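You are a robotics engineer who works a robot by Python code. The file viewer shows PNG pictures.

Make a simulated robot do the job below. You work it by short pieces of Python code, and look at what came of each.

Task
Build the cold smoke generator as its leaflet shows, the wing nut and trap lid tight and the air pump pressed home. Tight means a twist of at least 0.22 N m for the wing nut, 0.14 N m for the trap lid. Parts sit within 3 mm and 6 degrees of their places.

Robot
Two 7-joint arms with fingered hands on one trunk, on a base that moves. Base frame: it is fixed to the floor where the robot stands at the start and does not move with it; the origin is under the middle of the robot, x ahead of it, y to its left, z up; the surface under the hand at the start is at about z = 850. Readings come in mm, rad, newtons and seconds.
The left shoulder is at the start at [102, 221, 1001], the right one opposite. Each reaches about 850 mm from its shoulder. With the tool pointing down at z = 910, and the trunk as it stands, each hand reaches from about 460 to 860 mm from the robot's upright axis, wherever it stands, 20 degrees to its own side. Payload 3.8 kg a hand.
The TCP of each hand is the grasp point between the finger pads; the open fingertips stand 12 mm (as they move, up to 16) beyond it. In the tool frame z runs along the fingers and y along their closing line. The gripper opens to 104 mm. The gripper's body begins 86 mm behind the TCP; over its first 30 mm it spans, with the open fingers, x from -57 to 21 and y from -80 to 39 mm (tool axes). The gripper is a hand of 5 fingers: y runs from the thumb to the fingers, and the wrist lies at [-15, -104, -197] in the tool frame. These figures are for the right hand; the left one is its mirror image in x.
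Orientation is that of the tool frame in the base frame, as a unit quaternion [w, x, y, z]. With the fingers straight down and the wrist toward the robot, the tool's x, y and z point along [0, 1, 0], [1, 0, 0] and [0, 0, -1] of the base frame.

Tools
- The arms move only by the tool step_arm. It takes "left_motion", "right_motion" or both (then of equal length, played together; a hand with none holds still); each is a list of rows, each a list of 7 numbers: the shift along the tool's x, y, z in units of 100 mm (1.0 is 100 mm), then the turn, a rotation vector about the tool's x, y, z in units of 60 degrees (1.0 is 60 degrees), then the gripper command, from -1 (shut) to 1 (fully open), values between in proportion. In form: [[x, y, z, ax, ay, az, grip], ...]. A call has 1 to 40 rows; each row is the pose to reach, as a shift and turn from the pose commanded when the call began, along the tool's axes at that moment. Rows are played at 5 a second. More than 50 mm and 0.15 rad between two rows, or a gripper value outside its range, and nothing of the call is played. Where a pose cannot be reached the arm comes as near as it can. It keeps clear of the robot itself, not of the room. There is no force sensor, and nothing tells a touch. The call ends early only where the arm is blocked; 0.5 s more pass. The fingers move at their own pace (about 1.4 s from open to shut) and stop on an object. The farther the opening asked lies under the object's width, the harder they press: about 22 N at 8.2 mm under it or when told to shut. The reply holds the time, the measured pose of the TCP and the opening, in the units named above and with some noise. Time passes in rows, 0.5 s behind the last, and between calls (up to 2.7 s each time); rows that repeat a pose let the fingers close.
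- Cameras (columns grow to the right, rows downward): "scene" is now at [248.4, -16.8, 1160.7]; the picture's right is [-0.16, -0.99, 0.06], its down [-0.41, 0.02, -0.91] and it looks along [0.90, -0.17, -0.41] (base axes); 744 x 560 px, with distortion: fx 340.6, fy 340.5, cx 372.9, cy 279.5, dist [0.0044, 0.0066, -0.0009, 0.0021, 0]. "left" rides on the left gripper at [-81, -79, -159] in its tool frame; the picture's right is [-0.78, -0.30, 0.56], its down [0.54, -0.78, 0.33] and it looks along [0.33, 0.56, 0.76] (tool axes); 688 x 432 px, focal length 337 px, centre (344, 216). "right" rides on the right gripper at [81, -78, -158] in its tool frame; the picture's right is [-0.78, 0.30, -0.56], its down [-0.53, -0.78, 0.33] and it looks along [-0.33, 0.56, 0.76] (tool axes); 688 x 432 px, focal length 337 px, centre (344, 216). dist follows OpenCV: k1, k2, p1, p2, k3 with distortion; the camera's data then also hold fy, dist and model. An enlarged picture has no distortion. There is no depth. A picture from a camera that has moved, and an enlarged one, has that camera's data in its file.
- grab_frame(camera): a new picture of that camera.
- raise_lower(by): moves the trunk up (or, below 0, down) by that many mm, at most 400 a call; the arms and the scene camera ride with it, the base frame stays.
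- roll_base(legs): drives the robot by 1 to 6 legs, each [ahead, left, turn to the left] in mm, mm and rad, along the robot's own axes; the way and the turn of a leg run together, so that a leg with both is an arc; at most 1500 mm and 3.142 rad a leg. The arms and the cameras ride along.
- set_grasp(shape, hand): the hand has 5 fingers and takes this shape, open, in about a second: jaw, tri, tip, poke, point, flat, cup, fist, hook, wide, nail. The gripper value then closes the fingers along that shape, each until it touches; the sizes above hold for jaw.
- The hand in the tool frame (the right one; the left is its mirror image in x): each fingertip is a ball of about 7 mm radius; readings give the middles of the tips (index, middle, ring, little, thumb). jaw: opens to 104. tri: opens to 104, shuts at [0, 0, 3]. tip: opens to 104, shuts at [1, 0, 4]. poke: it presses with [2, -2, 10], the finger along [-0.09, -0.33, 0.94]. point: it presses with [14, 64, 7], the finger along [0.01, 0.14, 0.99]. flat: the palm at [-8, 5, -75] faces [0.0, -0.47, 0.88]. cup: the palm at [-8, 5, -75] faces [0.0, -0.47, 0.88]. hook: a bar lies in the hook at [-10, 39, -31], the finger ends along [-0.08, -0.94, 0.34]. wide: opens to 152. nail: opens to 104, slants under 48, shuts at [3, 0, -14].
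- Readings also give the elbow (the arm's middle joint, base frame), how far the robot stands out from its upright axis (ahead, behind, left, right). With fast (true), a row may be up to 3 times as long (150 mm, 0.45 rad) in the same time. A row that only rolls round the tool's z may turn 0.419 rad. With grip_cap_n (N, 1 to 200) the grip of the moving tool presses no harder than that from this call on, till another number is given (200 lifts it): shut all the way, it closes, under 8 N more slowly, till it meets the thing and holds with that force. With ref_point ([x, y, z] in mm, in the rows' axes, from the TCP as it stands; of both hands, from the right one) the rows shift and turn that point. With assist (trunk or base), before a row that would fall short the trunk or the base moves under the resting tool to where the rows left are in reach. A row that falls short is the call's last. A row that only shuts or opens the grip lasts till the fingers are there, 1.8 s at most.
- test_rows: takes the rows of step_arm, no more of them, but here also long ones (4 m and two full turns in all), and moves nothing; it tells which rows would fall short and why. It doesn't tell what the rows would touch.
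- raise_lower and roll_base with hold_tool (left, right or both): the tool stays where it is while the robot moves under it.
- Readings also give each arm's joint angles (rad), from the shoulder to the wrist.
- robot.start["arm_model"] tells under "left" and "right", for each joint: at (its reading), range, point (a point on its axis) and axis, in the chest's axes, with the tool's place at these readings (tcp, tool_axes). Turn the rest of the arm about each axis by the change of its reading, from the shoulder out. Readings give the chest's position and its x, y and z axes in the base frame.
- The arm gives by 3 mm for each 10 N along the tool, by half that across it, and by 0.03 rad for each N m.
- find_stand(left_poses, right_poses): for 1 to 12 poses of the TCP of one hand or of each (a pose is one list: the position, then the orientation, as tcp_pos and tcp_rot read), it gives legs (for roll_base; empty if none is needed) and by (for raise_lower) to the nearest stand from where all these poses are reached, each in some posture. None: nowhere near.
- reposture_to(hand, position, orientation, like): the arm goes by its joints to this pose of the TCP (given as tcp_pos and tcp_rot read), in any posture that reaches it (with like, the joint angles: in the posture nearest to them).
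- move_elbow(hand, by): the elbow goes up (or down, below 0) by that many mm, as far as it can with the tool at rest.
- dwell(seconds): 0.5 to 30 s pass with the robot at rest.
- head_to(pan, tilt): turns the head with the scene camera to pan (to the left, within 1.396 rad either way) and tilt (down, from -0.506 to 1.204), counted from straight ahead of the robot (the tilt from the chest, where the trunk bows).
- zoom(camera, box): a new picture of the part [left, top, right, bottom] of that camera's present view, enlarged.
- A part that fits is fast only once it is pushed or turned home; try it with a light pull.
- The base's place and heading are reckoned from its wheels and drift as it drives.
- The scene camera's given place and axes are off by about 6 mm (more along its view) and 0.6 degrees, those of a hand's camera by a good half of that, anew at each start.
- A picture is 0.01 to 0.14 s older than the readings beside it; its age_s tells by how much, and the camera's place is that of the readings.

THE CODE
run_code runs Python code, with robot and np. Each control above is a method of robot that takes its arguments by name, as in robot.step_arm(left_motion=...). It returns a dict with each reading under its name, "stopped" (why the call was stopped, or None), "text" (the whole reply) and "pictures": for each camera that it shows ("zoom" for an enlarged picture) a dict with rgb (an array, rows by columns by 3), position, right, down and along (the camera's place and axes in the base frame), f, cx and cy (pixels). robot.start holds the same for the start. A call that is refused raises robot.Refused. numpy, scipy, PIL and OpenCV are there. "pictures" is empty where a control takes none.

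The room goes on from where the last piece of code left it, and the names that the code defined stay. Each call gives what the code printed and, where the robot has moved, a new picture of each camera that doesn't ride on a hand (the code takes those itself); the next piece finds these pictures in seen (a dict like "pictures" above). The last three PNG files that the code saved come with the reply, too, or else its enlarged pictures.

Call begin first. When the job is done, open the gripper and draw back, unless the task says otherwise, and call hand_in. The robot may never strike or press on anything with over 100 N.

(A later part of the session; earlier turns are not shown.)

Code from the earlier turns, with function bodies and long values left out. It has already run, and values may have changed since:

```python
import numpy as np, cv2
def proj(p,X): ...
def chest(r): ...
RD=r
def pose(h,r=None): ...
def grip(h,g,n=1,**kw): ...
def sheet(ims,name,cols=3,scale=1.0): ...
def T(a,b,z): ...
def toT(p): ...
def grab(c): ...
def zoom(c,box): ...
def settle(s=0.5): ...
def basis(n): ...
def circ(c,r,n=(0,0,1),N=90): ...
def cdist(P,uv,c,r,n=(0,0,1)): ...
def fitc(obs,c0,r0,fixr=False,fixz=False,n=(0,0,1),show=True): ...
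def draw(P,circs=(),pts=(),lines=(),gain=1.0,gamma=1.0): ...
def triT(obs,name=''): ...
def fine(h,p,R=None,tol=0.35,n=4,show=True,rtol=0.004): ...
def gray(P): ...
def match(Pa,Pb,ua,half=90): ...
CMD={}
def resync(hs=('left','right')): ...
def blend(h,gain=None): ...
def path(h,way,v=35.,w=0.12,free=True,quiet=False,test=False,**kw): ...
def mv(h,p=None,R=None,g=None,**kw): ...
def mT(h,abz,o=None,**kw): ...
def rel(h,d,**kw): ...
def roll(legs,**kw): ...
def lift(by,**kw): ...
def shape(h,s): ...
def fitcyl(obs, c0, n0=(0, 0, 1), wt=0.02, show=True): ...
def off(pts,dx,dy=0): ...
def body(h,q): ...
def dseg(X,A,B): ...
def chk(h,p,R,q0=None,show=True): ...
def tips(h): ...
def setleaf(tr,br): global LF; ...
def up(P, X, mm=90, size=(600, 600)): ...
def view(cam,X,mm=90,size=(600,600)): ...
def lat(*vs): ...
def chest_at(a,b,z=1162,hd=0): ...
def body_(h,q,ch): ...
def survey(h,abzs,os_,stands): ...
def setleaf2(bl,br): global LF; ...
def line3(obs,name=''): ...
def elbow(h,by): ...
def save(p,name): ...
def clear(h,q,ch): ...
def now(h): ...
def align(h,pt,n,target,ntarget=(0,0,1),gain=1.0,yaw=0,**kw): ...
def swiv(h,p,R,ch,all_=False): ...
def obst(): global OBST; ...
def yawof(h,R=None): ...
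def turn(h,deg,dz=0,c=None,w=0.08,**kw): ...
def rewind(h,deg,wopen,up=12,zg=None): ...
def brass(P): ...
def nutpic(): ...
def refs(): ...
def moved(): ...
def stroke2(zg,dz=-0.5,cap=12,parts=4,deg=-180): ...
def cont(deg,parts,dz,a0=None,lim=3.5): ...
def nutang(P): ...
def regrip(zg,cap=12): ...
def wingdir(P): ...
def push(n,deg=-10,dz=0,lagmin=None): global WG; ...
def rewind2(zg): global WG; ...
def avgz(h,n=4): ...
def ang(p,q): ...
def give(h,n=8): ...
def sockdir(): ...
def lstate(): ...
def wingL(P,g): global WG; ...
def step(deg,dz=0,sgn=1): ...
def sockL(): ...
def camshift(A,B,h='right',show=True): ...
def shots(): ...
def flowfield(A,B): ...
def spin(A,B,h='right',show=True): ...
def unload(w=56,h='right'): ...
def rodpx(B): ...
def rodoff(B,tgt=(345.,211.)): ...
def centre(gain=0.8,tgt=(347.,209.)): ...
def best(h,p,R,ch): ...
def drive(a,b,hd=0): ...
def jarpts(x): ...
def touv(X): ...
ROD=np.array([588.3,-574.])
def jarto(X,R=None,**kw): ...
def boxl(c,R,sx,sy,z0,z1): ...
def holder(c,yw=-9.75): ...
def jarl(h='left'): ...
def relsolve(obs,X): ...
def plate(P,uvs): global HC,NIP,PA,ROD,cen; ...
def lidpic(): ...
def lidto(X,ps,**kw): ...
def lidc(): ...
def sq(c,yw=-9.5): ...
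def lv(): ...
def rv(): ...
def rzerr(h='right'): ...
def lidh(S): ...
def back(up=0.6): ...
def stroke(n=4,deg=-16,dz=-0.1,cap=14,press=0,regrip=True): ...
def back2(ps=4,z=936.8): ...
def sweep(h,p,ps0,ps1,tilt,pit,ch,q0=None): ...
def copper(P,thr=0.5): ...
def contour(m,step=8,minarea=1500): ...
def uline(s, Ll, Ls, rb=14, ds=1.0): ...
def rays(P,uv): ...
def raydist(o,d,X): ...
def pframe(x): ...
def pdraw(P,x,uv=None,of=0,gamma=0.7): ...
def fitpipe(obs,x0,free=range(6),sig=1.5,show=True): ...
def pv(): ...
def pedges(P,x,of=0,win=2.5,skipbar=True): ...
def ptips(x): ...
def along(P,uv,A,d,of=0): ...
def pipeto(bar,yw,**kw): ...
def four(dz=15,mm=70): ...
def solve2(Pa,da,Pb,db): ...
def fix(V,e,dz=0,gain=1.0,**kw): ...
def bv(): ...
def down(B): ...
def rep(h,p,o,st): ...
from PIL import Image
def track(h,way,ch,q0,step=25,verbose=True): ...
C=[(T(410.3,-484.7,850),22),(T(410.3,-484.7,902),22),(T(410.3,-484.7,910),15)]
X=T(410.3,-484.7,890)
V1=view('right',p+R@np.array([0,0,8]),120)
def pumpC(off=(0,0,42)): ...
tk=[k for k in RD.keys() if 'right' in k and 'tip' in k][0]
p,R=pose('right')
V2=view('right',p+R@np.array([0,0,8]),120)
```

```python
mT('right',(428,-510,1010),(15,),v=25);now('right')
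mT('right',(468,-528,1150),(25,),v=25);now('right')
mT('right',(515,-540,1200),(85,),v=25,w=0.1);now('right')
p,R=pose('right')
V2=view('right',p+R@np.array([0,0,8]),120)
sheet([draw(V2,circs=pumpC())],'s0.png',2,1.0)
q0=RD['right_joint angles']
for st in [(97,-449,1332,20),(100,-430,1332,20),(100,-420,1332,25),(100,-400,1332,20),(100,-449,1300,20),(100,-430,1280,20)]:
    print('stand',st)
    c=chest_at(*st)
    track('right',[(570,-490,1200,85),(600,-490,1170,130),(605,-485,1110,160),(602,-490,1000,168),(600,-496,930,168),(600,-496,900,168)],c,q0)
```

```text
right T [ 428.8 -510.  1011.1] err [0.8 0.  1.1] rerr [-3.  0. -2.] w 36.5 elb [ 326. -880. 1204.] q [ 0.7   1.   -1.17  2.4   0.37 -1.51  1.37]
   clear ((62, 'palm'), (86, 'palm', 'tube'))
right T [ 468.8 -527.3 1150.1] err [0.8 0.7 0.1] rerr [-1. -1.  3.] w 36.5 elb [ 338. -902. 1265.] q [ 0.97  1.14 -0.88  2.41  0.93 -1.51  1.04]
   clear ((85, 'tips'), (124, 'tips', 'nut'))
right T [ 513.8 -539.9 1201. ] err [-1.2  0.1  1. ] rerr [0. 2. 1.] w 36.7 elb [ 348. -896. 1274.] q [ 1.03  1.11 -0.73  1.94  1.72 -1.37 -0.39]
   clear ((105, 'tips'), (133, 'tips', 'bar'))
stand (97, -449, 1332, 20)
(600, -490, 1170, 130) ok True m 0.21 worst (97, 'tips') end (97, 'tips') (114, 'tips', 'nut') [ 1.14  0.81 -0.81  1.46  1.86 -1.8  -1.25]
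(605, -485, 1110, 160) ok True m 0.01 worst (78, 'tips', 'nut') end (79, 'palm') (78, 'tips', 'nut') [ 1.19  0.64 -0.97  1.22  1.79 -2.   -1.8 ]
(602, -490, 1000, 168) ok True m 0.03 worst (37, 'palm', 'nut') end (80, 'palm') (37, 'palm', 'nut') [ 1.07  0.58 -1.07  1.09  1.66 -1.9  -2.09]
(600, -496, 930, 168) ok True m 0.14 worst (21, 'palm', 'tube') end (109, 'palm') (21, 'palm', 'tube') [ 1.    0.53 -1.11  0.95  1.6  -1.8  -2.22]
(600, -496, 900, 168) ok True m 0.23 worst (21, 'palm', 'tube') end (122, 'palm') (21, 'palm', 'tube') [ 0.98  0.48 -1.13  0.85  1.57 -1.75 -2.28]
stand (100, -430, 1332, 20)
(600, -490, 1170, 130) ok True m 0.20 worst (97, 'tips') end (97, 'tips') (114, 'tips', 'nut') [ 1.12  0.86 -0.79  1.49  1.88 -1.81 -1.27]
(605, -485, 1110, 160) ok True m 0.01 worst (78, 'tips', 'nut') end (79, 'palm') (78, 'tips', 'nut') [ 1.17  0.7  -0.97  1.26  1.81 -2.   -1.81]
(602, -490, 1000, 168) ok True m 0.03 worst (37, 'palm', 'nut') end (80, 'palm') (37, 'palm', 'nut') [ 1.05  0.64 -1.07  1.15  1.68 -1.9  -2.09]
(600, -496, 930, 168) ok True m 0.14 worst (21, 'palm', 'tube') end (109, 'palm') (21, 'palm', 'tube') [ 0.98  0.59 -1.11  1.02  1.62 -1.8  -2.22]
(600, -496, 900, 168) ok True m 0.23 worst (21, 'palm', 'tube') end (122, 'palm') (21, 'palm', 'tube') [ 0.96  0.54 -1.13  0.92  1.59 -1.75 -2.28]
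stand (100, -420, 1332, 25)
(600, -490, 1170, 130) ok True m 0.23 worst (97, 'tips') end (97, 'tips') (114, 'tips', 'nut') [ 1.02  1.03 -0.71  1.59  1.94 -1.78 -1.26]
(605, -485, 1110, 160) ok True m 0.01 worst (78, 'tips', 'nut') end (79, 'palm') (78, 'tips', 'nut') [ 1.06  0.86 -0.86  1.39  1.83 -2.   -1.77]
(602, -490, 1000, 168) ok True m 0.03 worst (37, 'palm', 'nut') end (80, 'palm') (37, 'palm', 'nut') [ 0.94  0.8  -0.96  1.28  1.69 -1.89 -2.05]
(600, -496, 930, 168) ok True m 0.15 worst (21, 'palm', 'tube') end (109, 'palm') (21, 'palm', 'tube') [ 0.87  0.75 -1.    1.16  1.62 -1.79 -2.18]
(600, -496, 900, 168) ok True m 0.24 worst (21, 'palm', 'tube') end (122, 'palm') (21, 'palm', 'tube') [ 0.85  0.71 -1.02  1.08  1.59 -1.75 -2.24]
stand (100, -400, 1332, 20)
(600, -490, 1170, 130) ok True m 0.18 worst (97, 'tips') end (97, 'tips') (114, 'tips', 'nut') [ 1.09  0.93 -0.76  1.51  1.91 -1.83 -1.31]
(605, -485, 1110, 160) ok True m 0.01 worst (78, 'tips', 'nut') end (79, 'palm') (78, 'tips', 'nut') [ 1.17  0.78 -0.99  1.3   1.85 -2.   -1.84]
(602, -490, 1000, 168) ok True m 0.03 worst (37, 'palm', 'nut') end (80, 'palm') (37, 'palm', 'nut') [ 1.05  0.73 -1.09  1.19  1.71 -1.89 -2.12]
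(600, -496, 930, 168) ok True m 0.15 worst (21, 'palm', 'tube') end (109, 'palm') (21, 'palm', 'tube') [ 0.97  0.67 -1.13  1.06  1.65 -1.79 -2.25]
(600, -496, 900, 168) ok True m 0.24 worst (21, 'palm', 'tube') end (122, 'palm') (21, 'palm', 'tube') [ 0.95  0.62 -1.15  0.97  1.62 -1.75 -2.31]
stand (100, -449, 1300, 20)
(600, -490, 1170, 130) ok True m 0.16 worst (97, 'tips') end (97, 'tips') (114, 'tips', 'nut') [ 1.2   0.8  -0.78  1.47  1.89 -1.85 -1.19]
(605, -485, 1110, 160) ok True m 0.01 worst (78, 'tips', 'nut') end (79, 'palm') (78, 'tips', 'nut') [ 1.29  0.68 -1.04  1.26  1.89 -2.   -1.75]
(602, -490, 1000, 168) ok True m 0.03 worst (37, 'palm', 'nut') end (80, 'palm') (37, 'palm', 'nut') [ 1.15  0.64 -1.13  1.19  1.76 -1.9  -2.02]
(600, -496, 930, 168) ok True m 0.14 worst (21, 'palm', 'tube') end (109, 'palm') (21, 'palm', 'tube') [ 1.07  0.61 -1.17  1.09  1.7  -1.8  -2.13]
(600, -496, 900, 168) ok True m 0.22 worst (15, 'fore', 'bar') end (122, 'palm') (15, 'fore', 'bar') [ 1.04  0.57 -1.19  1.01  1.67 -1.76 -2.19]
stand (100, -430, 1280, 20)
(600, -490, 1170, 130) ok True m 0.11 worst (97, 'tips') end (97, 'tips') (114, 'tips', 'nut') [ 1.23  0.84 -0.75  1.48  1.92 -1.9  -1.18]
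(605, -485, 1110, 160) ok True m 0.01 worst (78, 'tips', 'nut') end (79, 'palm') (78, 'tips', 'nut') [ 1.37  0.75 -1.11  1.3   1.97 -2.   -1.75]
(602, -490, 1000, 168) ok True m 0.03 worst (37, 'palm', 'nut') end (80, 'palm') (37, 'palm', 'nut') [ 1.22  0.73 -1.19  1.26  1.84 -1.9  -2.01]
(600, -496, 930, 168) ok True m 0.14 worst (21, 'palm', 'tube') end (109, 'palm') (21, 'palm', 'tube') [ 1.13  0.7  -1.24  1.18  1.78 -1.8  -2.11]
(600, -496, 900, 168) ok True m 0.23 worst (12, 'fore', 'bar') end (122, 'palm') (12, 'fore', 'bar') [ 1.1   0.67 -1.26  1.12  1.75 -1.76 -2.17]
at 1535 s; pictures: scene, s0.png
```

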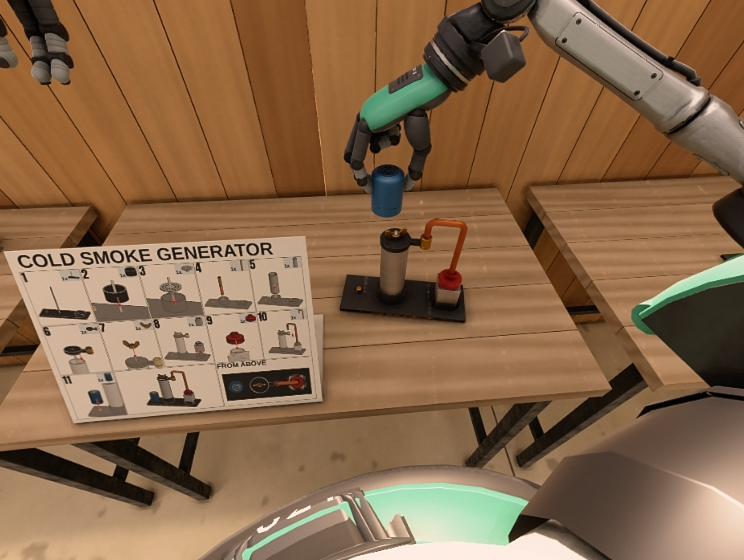

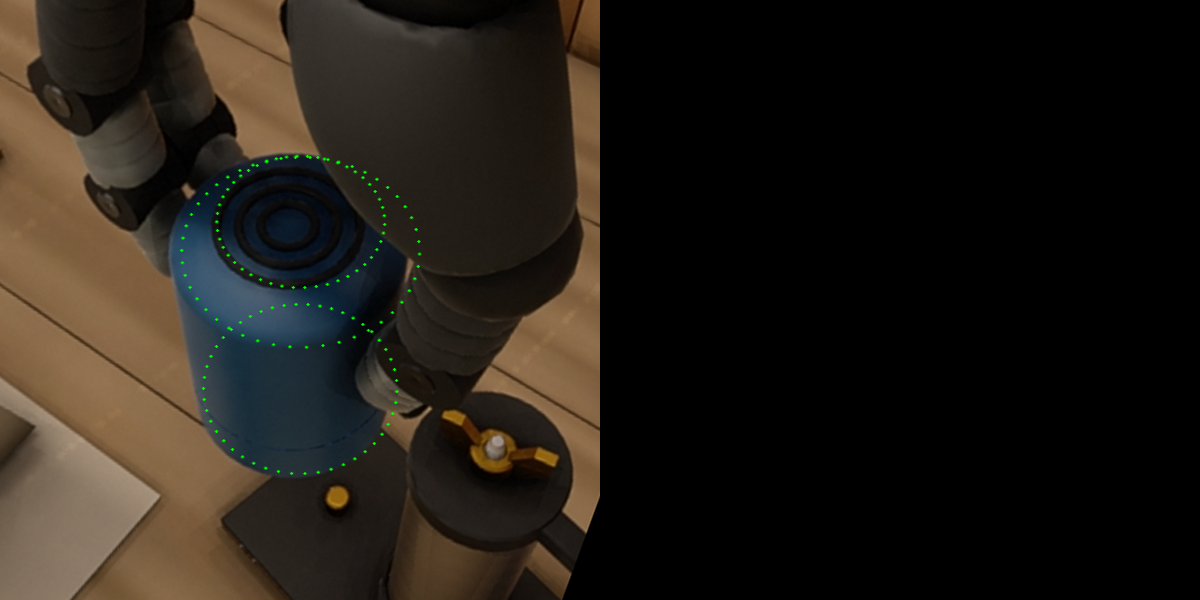

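```python
lg=drive(98,-445,20.5);print(lg)
r=roll([list(lg)]);settle(1.5);resync()
print(toT(np.r_[RD['robot x, y, heading'][:2],0]),RD['robot x, y, heading'][2],toT(pose('right')[0]),toT(pose('left')[0]),RD['right_gripper_width'],RD['chest position'])
now('right');now('left')
V1=view('scene',T(590,-550,900),260,(800,800));V2=view('right',NIP,160,(800,800))
C2=[(NIP+[0,0,12],6),(NIP,6),(T(*ROD,1032),29),(T(*ROD,862),30.5)]
sheet([draw(V1,circs=C2),draw(V2,circs=C2)],'s0.png',2,1.0)
```

```text
(np.float64(71.6501479160685), np.float64(33.93257360494326), 0.006792496658837521)
robot T [  97.732 -442.829    0.68 ] [607.0, 381.0, 364.0, 552.0]
[  97.575 -442.988    0.   ] 0.68 [ 568.518 -478.667 1200.6  ] [ 542.574 -136.533 1346.8  ] 36.7 [208.8, -411.0, 1332.2]
   clear ((98, 'tips'), (142, 'tips', 'nut'))
   clear ((205, 'tips'), (488, 'tips', 'nut'))
at 1538 s; pictures: scene, s0.png
```

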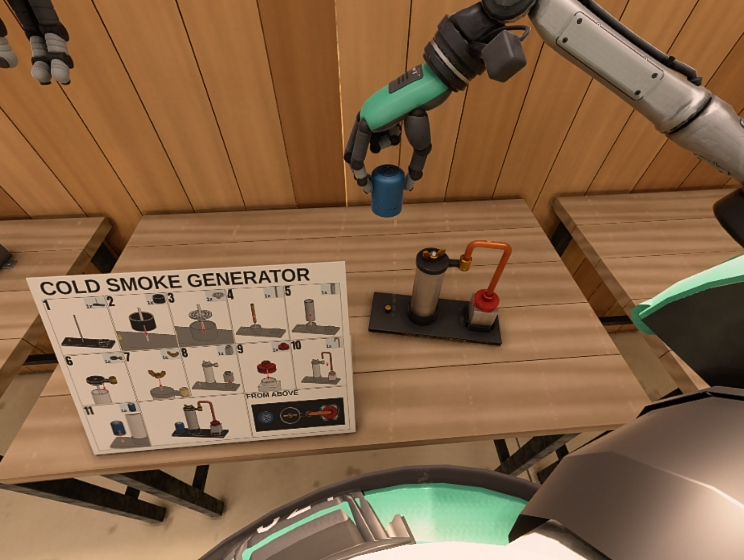

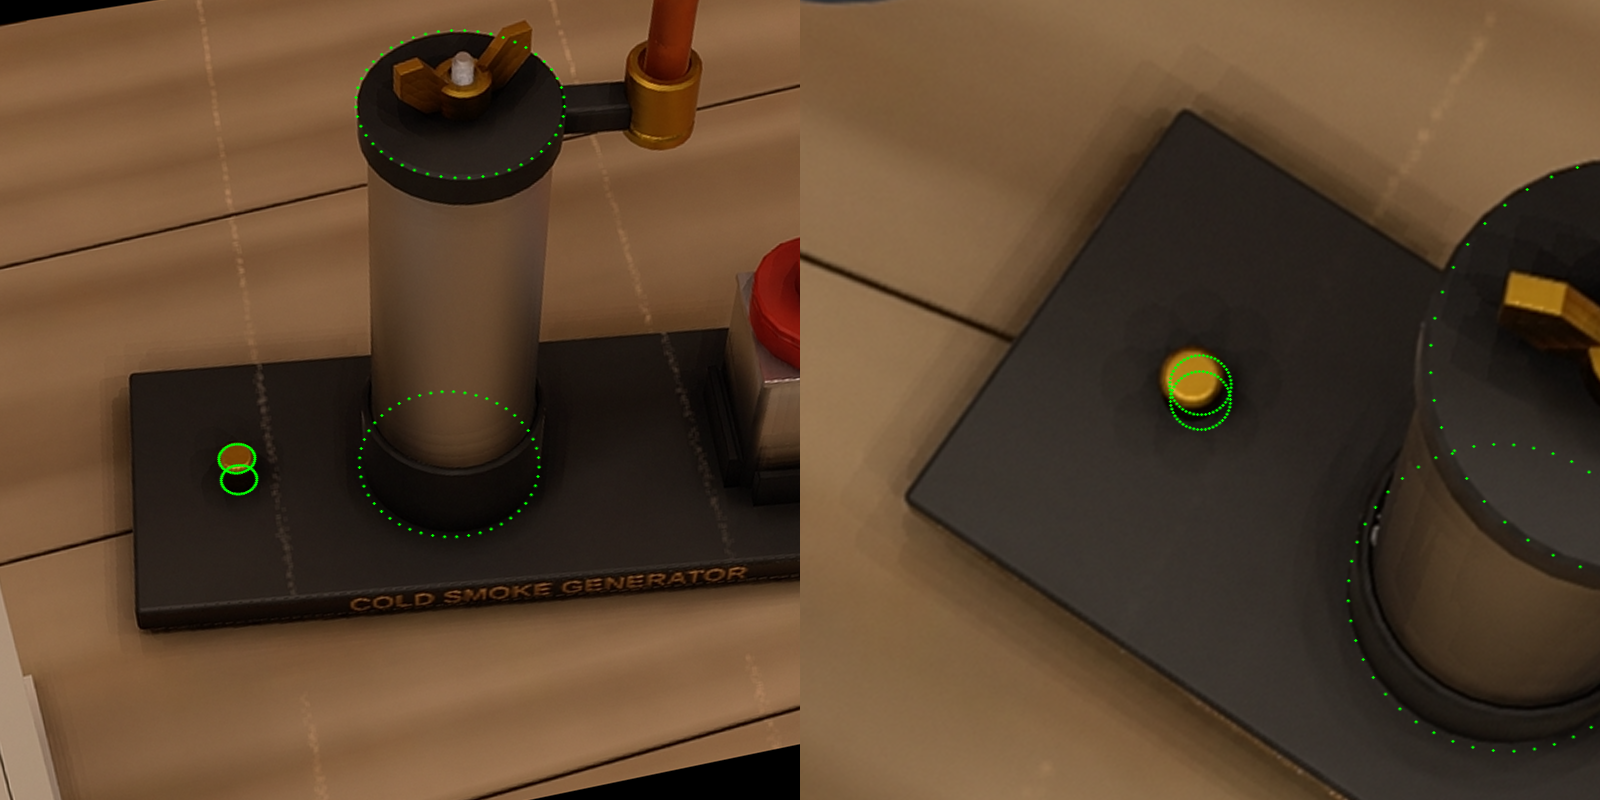

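```python
REF=refs()
p=toT(pose('right')[0])
track('right',[(*p,yawof('right')),(600,-480,1165,125),(608,-478,1100,150),(606,-482,1020,162),(602,-492,960,168),(600,-496,904,168),(600,-496,892,168)],chest(RD),RD['right_joint angles'])
mT('right',(600,-480,1165),(125,),v=25,w=0.1);now('right')
mT('right',(608,-478,1100),(150,),v=20,w=0.08);now('right')
print(RD['right_gripper_width'])
```

```text
(600, -480, 1165, 125) ok True m 0.28 worst (92, 'tips') end (93, 'tips') (112, 'tips', 'nut') [ 1.12  0.84 -0.81  1.49  1.85 -1.73 -1.18]
(608, -478, 1100, 150) ok True m 0.11 worst (74, 'tips', 'nut') end (79, 'palm') (74, 'tips', 'nut') [ 1.13  0.68 -0.92  1.25  1.78 -1.9  -1.67]
(606, -482, 1020, 162) ok True m 0.11 worst (46, 'tips', 'tube') end (74, 'palm') (46, 'tips', 'tube') [ 1.07  0.61 -1.01  1.12  1.68 -1.89 -1.97]
(602, -492, 960, 168) ok True m 0.13 worst (26, 'palm', 'tube') end (97, 'palm') (26, 'palm', 'tube') [ 1.02  0.57 -1.07  1.02  1.61 -1.85 -2.16]
(600, -496, 904, 168) ok True m 0.19 worst (21, 'palm', 'tube') end (120, 'palm') (21, 'palm', 'tube') [ 0.97  0.5  -1.11  0.87  1.57 -1.77 -2.28]
(600, -496, 892, 168) ok True m 0.26 worst (21, 'palm', 'tube') end (125, 'palm') (21, 'palm', 'tube') [ 0.97  0.48 -1.11  0.83  1.56 -1.75 -2.31]
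right T [ 601.7 -479.2 1165.4] err [1.7 0.8 0.4] rerr [ 0.  0. -5.] w 36.7 elb [ 444. -768. 1255.] q [ 1.1   0.83 -0.79  1.49  1.84 -1.74 -1.18]
   clear ((93, 'tips'), (112, 'tips', 'nut'))
right T [ 608.  -477.8 1098.8] err [ 0.   0.2 -1.2] rerr [-4.  5. -2.] w 36.7 elb [ 456. -729. 1248.] q [ 1.15  0.7  -0.97  1.25  1.81 -1.88 -1.67]
   clear ((78, 'palm'), (72, 'tips', 'nut'))
36.7
at 1542 s; pictures: scene, 3340_zoom.png, 3342_zoom.png
```

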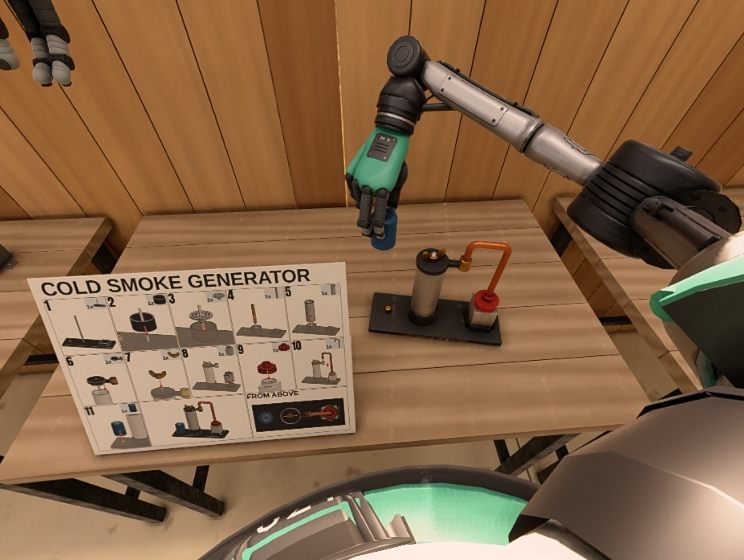

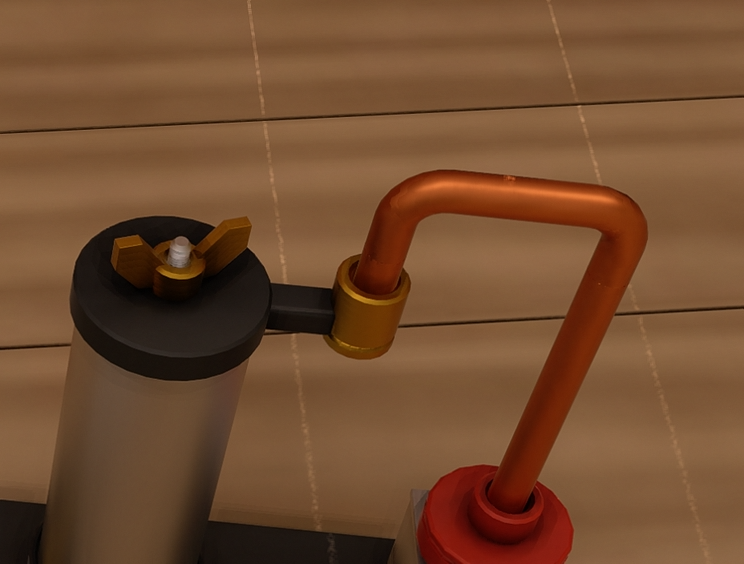

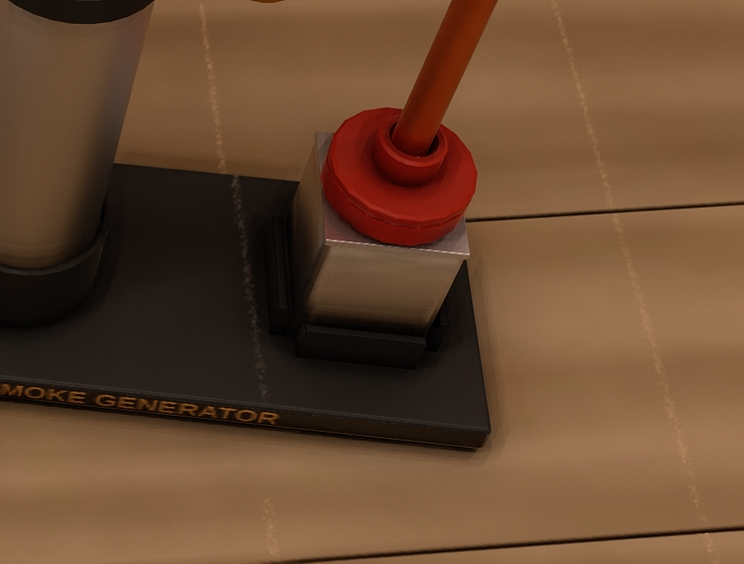

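```python
mT('right',(606,-482,1020),(162,),v=16,w=0.06);now('right')
mT('right',(601,-493,958),(168,),v=12,w=0.05);now('right');settle()
X=NIP+[0,0,40]
V1=view('scene',X,130,(700,700));V2=view('right',X,130,(700,700))
C2=[(NIP+[0,0,12],6),(NIP,6)]+pumpC()
sheet([V1['rgb'],V2['rgb'],draw(V1,circs=C2),draw(V2,circs=C2)],'s0.png',2,1.0)
```

```text
right T [ 605.7 -481.6 1019.2] err [-0.3  0.4 -0.8] rerr [4. 2. 3.] w 36.4 elb [ 454. -704. 1227.] q [ 1.08  0.62 -1.04  1.13  1.7  -1.88 -1.97]
   clear ((74, 'palm'), (46, 'tips', 'tube'))
right T [ 601.3 -493.7  957.5] err [ 0.3 -0.7 -0.5] rerr [ 2.  1. -3.] w 36.4 elb [ 447. -696. 1211.] q [ 1.03  0.59 -1.12  1.04  1.65 -1.82 -2.16]
   clear ((96, 'palm'), (27, 'palm', 'tube'))
at 1545 s; pictures: scene, s0.png
```

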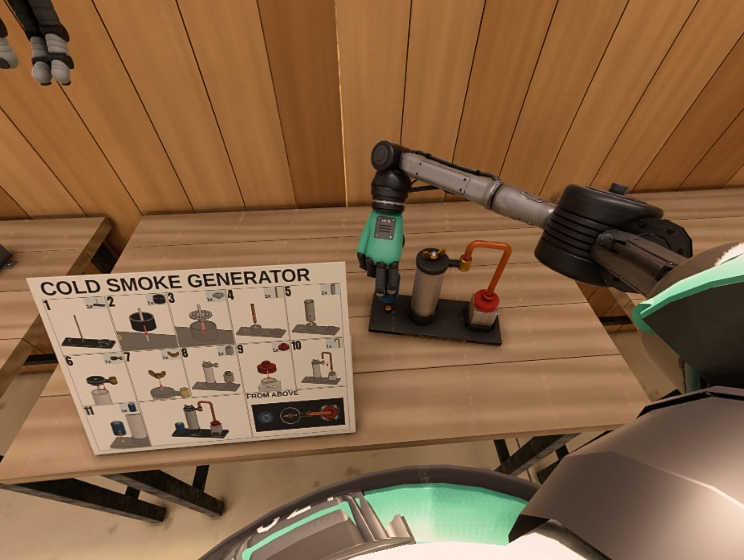

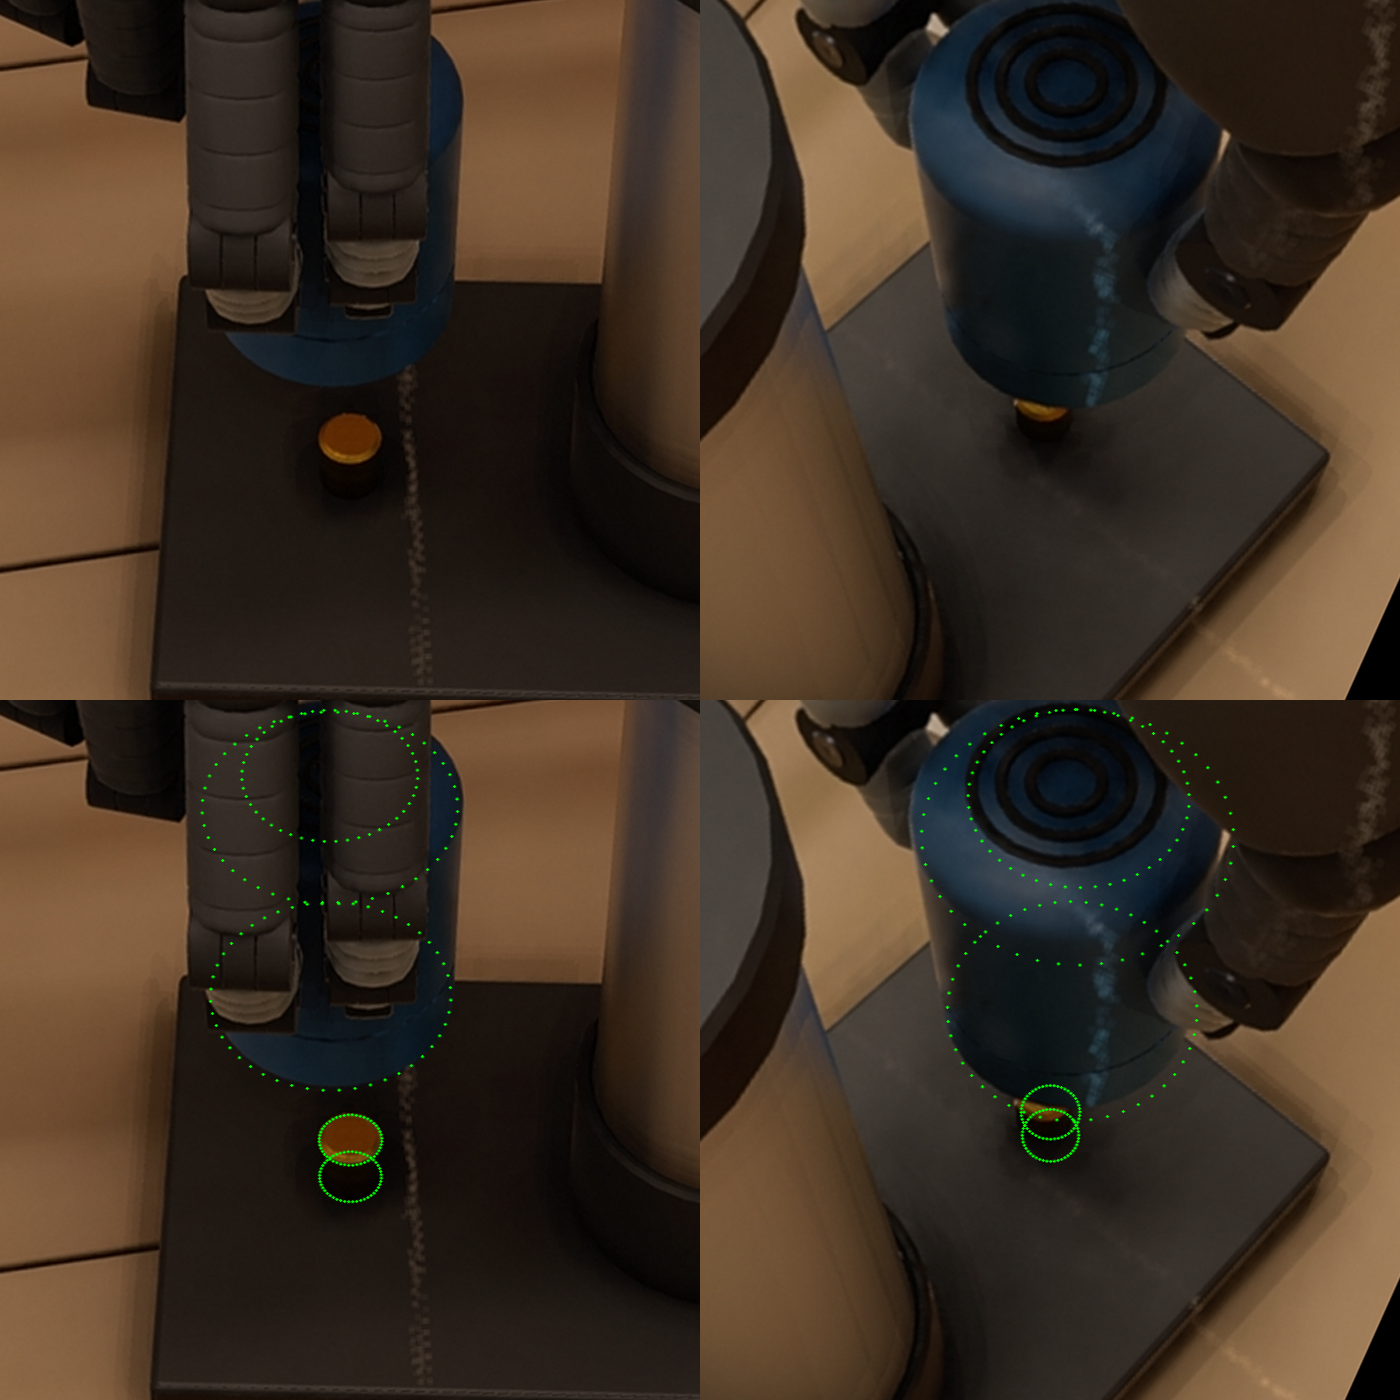

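```python
X=NIP+[0,0,42]
V1=view('scene',X,75,(800,800));V2=view('right',X,75,(800,800))
sheet([draw(V1,gamma=0.55),draw(V2,gamma=0.55)],'s0.png',2,1.0)
```

```text
at 1545 s; pictures: s0.png
```

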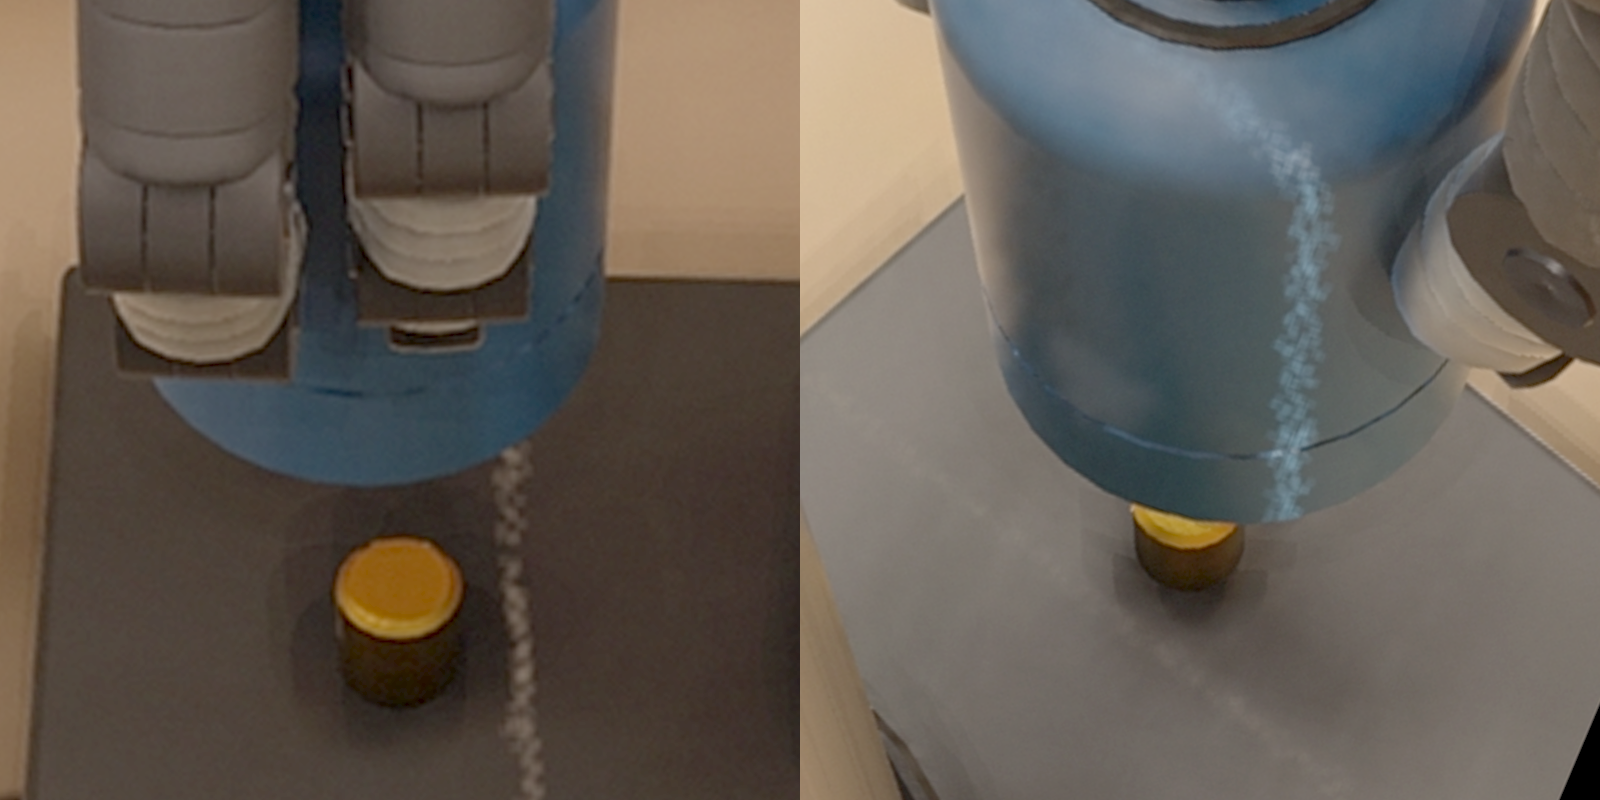

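```python
p,R=pose('right');pb0=p+R@np.array([0,0,42])
cb,rb=fitc([(V1,[(153,380),(200,430),(260,466),(360,486),(450,472),(530,432),(585,365),(601,310)]),(V2,[(203,385),(235,440),(290,487),(330,503),(450,522),(540,504),(600,470),(645,425),(665,385)])],pb0,22)
cn,rn=fitc([(V1,[(338,655),(360,694),(399,706),(440,692),(461,655)]),(V2,[(334,548),(350,577),(388,590),(428,576),(444,545)])],NIP,6)
print('in tool',(R.T@(cb-p)).round(1),'TCP',toT(p).round(1))
print('delta',toT(cn-cb).round(2))
# purely lateral solve
def lat(P,X,Y):
    u=proj(P,X)[0];return u
for V in (V1,V2): print(proj(V,cb)[0].round(1),proj(V,cn)[0].round(1),toT(V['right']).round(2))
C3=[(cb,rb),(cn,rn),(cn+[0,0,11],rn)]
sheet([draw(V1,circs=C3,gamma=0.55),draw(V2,circs=C3,gamma=0.55)],'s0.png',2,1.0)
```

```text
circle T [ 600.56 -492.82  919.03] dia 43.78 rms 0.20
circle T [ 597.13 -495.4   866.64] dia 11.79 rms 0.31
in tool [ 0.3  1.2 39.3] TCP [ 601.9 -492.9  958.3]
delta [ -3.43  -2.58 -52.39]
[362.6 294.4] [395.4 654.5] [-0.13 -0.99  0.  ]
[431.2 301.8] [385.9 542.4] [0.83 0.56 0.  ]
at 1545 s; pictures: s0.png
```

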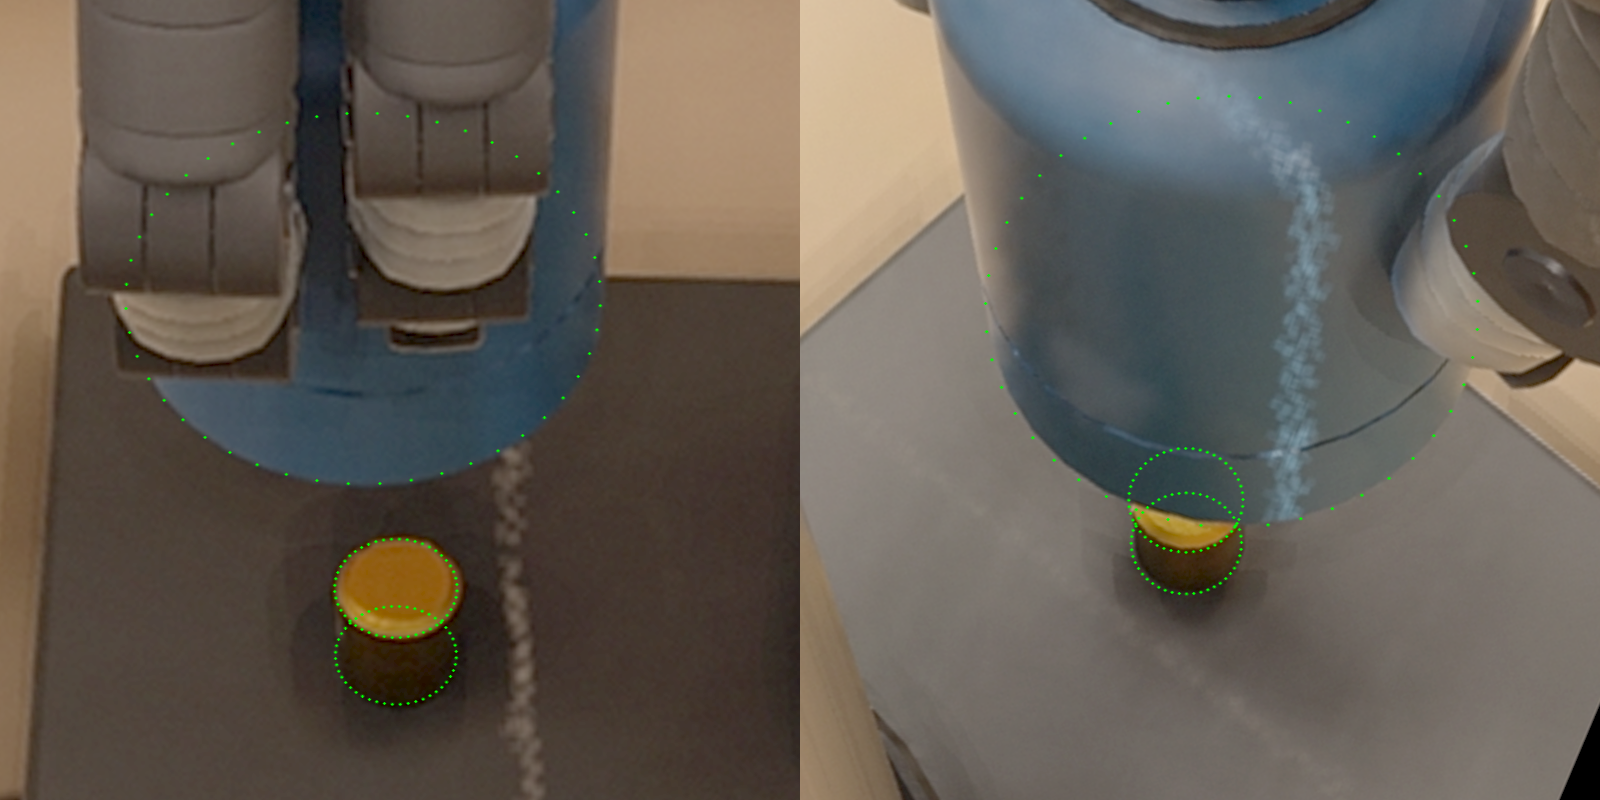

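```python
rel('right',(-3.2,-2.9,-10),v=4);settle(0.8)
XN=cn.copy()
X=XN+[0,0,30]
V1=view('scene',X,75,(800,800));V2=view('right',X,75,(800,800))
L=[(XN+[0,0,-15],XN+[0,0,70])]
p,R=pose('right');print(toT(p))
sheet([draw(V1,lines=L,gamma=0.55),draw(V2,lines=L,gamma=0.55)],'s0.png',2,1.0)
```

```text
right T [ 598.8 -495.9  947.7] err [ 0.9  0.2 -0.2] rerr [-0. -0. -2.] w 36.4 elb [ 446. -698. 1205.] q [ 1.01  0.59 -1.12  1.03  1.64 -1.8  -2.17]
[ 598.64 -495.6   947.7 ]
at 1547 s; pictures: scene, s0.png
```

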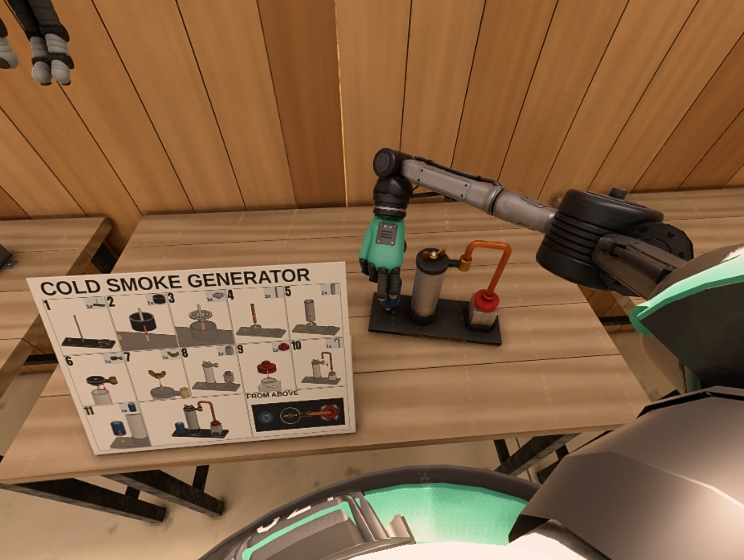

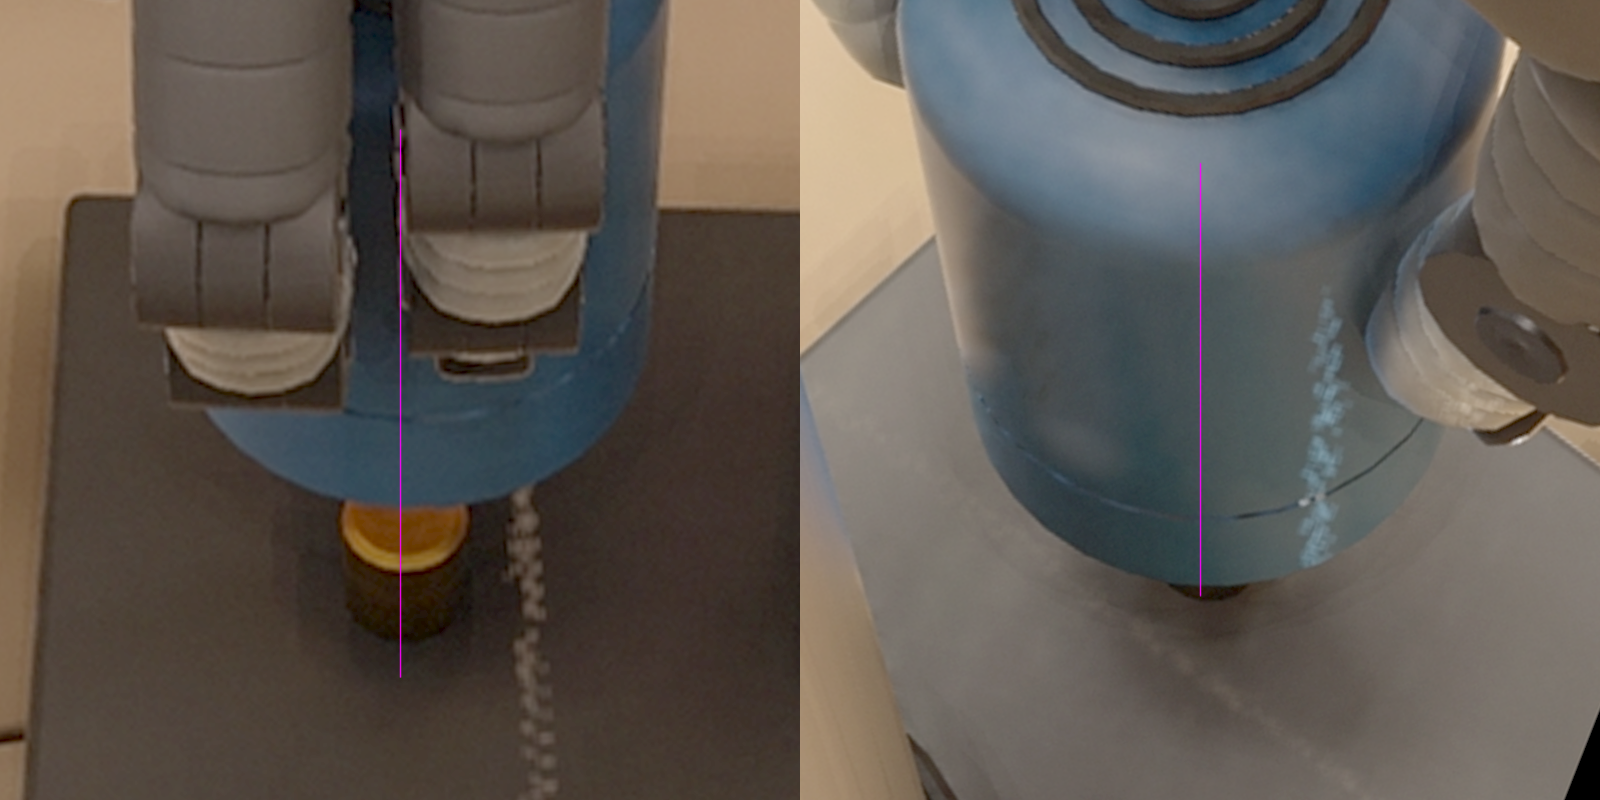

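```python
rel('right',(-0.3,0.4,-26),v=5);settle();now('right')
def snap(tag=''):
    X=XN+[0,0,22]
    A=view('scene',X,100,(600,600));B=view('right',X,100,(600,600));return A,B
def stat():
    p,R=pose('right');print('  z %.1f cmd %.1f'%(p[2],CMD['right'][0][2]),'ab',toT(p)[:2].round(1),'w',RD['right_gripper_width'],[RD['right_fingertips'][i] for i in (0,1,4)])
def topuv():
    p,R=pose('right');P=grab('right');return P
S0=snap();stat()
C4=[(XN,22),(XN,6)]
ims=[draw(S0[0],circs=C4,gamma=0.55),draw(S0[1],circs=C4,gamma=0.55)]
for k in range(4):
    rel('right',(0,0,-2.5),v=1.3,free=False,quiet=True);stat()
S1=snap()
ims+=[draw(S1[0],circs=C4,gamma=0.55),draw(S1[1],circs=C4,gamma=0.55)]
sheet(ims,'s0.png',2,1.0)
```

```text
right T [ 597.2 -495.4  921.4] err [-0.5  0.2 -0.5] rerr [ 1.  1. -2.] w 36.4 elb [ 446. -688. 1197.] q [ 0.99  0.55 -1.13  0.96  1.62 -1.77 -2.22]
   clear ((110, 'palm'), (23, 'palm', 'tube'))
  z 921.6 cmd 921.8 ab [ 597.5 -495.6] w 36.1 [[9.1, 25.0, 4.1], [-9.1, 23.9, 3.3], [-0.9, -26.9, 3.1]]
  z 918.5 cmd 919.3 ab [ 597.4 -495.7] w 36.1 [[9.1, 25.0, 4.1], [-9.1, 23.9, 3.3], [-0.9, -26.9, 3.1]]
  z 916.7 cmd 916.8 ab [ 597.4 -493.6] w 36.1 [[9.1, 25.0, 4.1], [-9.1, 23.9, 3.3], [0.4, -26.8, 2.8]]
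  z 912.7 cmd 914.3 ab [ 598.3 -494.2] w 36.1 [[9.1, 25.0, 4.1], [-9.1, 23.9, 3.3], [0.4, -26.8, 2.8]]
  z 912.2 cmd 911.8 ab [ 597.6 -495.7] w 36.1 [[9.1, 25.0, 4.1], [-9.1, 23.9, 3.3], [0.4, -26.8, 2.8]]
at 1552 s; pictures: scene, s0.png
```

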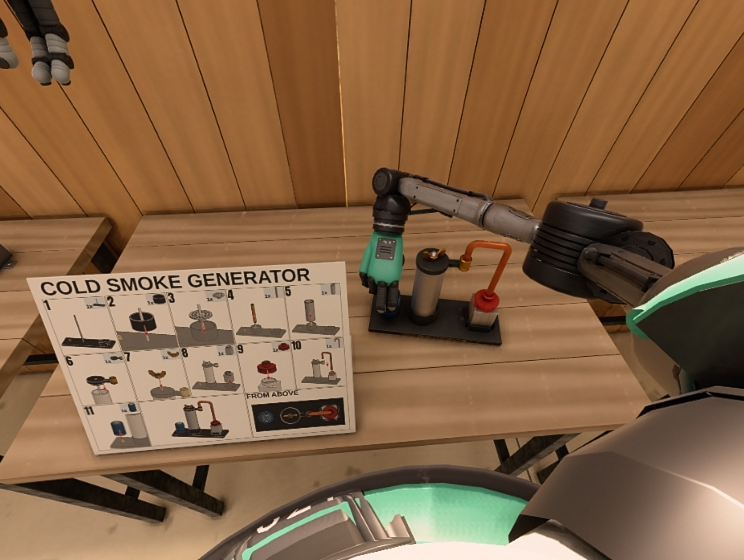

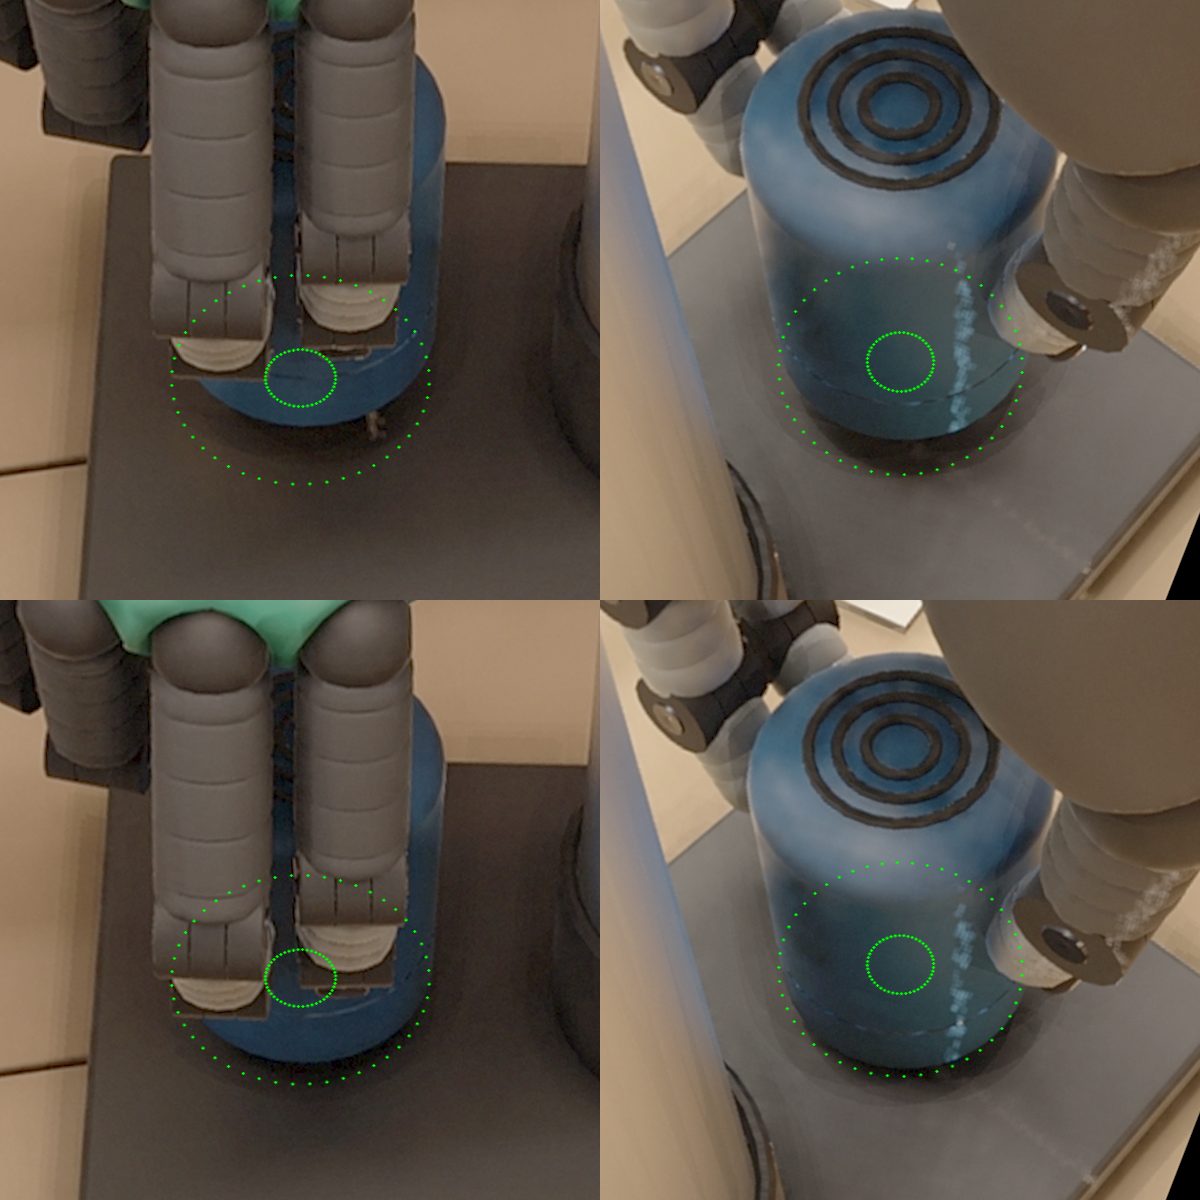

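```python
def handz():
    return robot.zoom(camera='right',box=[BX[0],BX[1],BX[2],BX[3]])['pictures']['zoom']
p,R=pose('right');P=grab('right');u=proj(P,p+R@np.array([0,1.5,-21]))[0];print(u)
BX=[int(u[0]-64),int(u[1]-40),int(u[0]+64),int(u[1]+40)]
H0=handz()
def slip():
    H=handz();a=cv2.cvtColor(H0['rgb'],cv2.COLOR_RGB2GRAY);b=cv2.cvtColor(H['rgb'],cv2.COLOR_RGB2GRAY)
    h,w=a.shape;t=a[h//2-90:h//2+90,w//2-90:w//2+90];m=cv2.matchTemplate(b,t,cv2.TM_CCOEFF_NORMED);_,mx,_,loc=cv2.minMaxLoc(m)
    mmpx=175/H['f'];return (round((loc[0]-(w//2-90))*mmpx,1),round((loc[1]-(h//2-90))*mmpx,1),round(mx,2))
for k in range(5):
    rel('right',(0,0,-2),v=1.0,free=False,quiet=True);stat();print('   slip',slip())
    if pose('right')[0][2]-CMD['right'][0][2]>4: break
S2=snap()
sheet([draw(S2[0],circs=C4,gamma=0.55),draw(S2[1],circs=C4,gamma=0.55)],'s0.png',2,1.0)
Image.fromarray(H0['rgb']).save('h0.png');now('right')
```

```text
[356.757 264.832]
  z 909.9 cmd 909.8 ab [ 597.9 -494.9] w 36.1 [[9.1, 25.0, 4.1], [-9.1, 23.9, 3.3], [0.4, -26.8, 2.8]]
   slip (0.0, 0.0, 1.0)
  z 909.1 cmd 907.8 ab [ 598.8 -494.5] w 36.1 [[9.1, 25.0, 4.1], [-9.1, 23.9, 3.3], [0.4, -26.8, 2.8]]
   slip (0.0, 0.0, 1.0)
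  z 906.2 cmd 905.8 ab [ 598.  -495.4] w 36.1 [[9.1, 25.0, 4.1], [-9.1, 23.9, 3.3], [0.4, -26.8, 2.8]]
   slip (0.0, 0.0, 0.99)
  z 905.7 cmd 903.8 ab [ 597.8 -495. ] w 36.1 [[9.1, 25.0, 4.1], [-9.1, 23.9, 3.3], [0.4, -26.8, 2.8]]
   slip (0.3, 0.2, 0.98)
  z 904.8 cmd 901.8 ab [ 597.1 -494.7] w 36.4 [[9.1, 25.0, 4.1], [-9.1, 23.9, 3.3], [-1.4, -27.3, 2.6]]
   slip (0.6, 0.2, 0.98)
   clear ((116, 'palm'), (21, 'palm', 'tube'))
at 1555 s; pictures: scene, s0.png, h0.png
```

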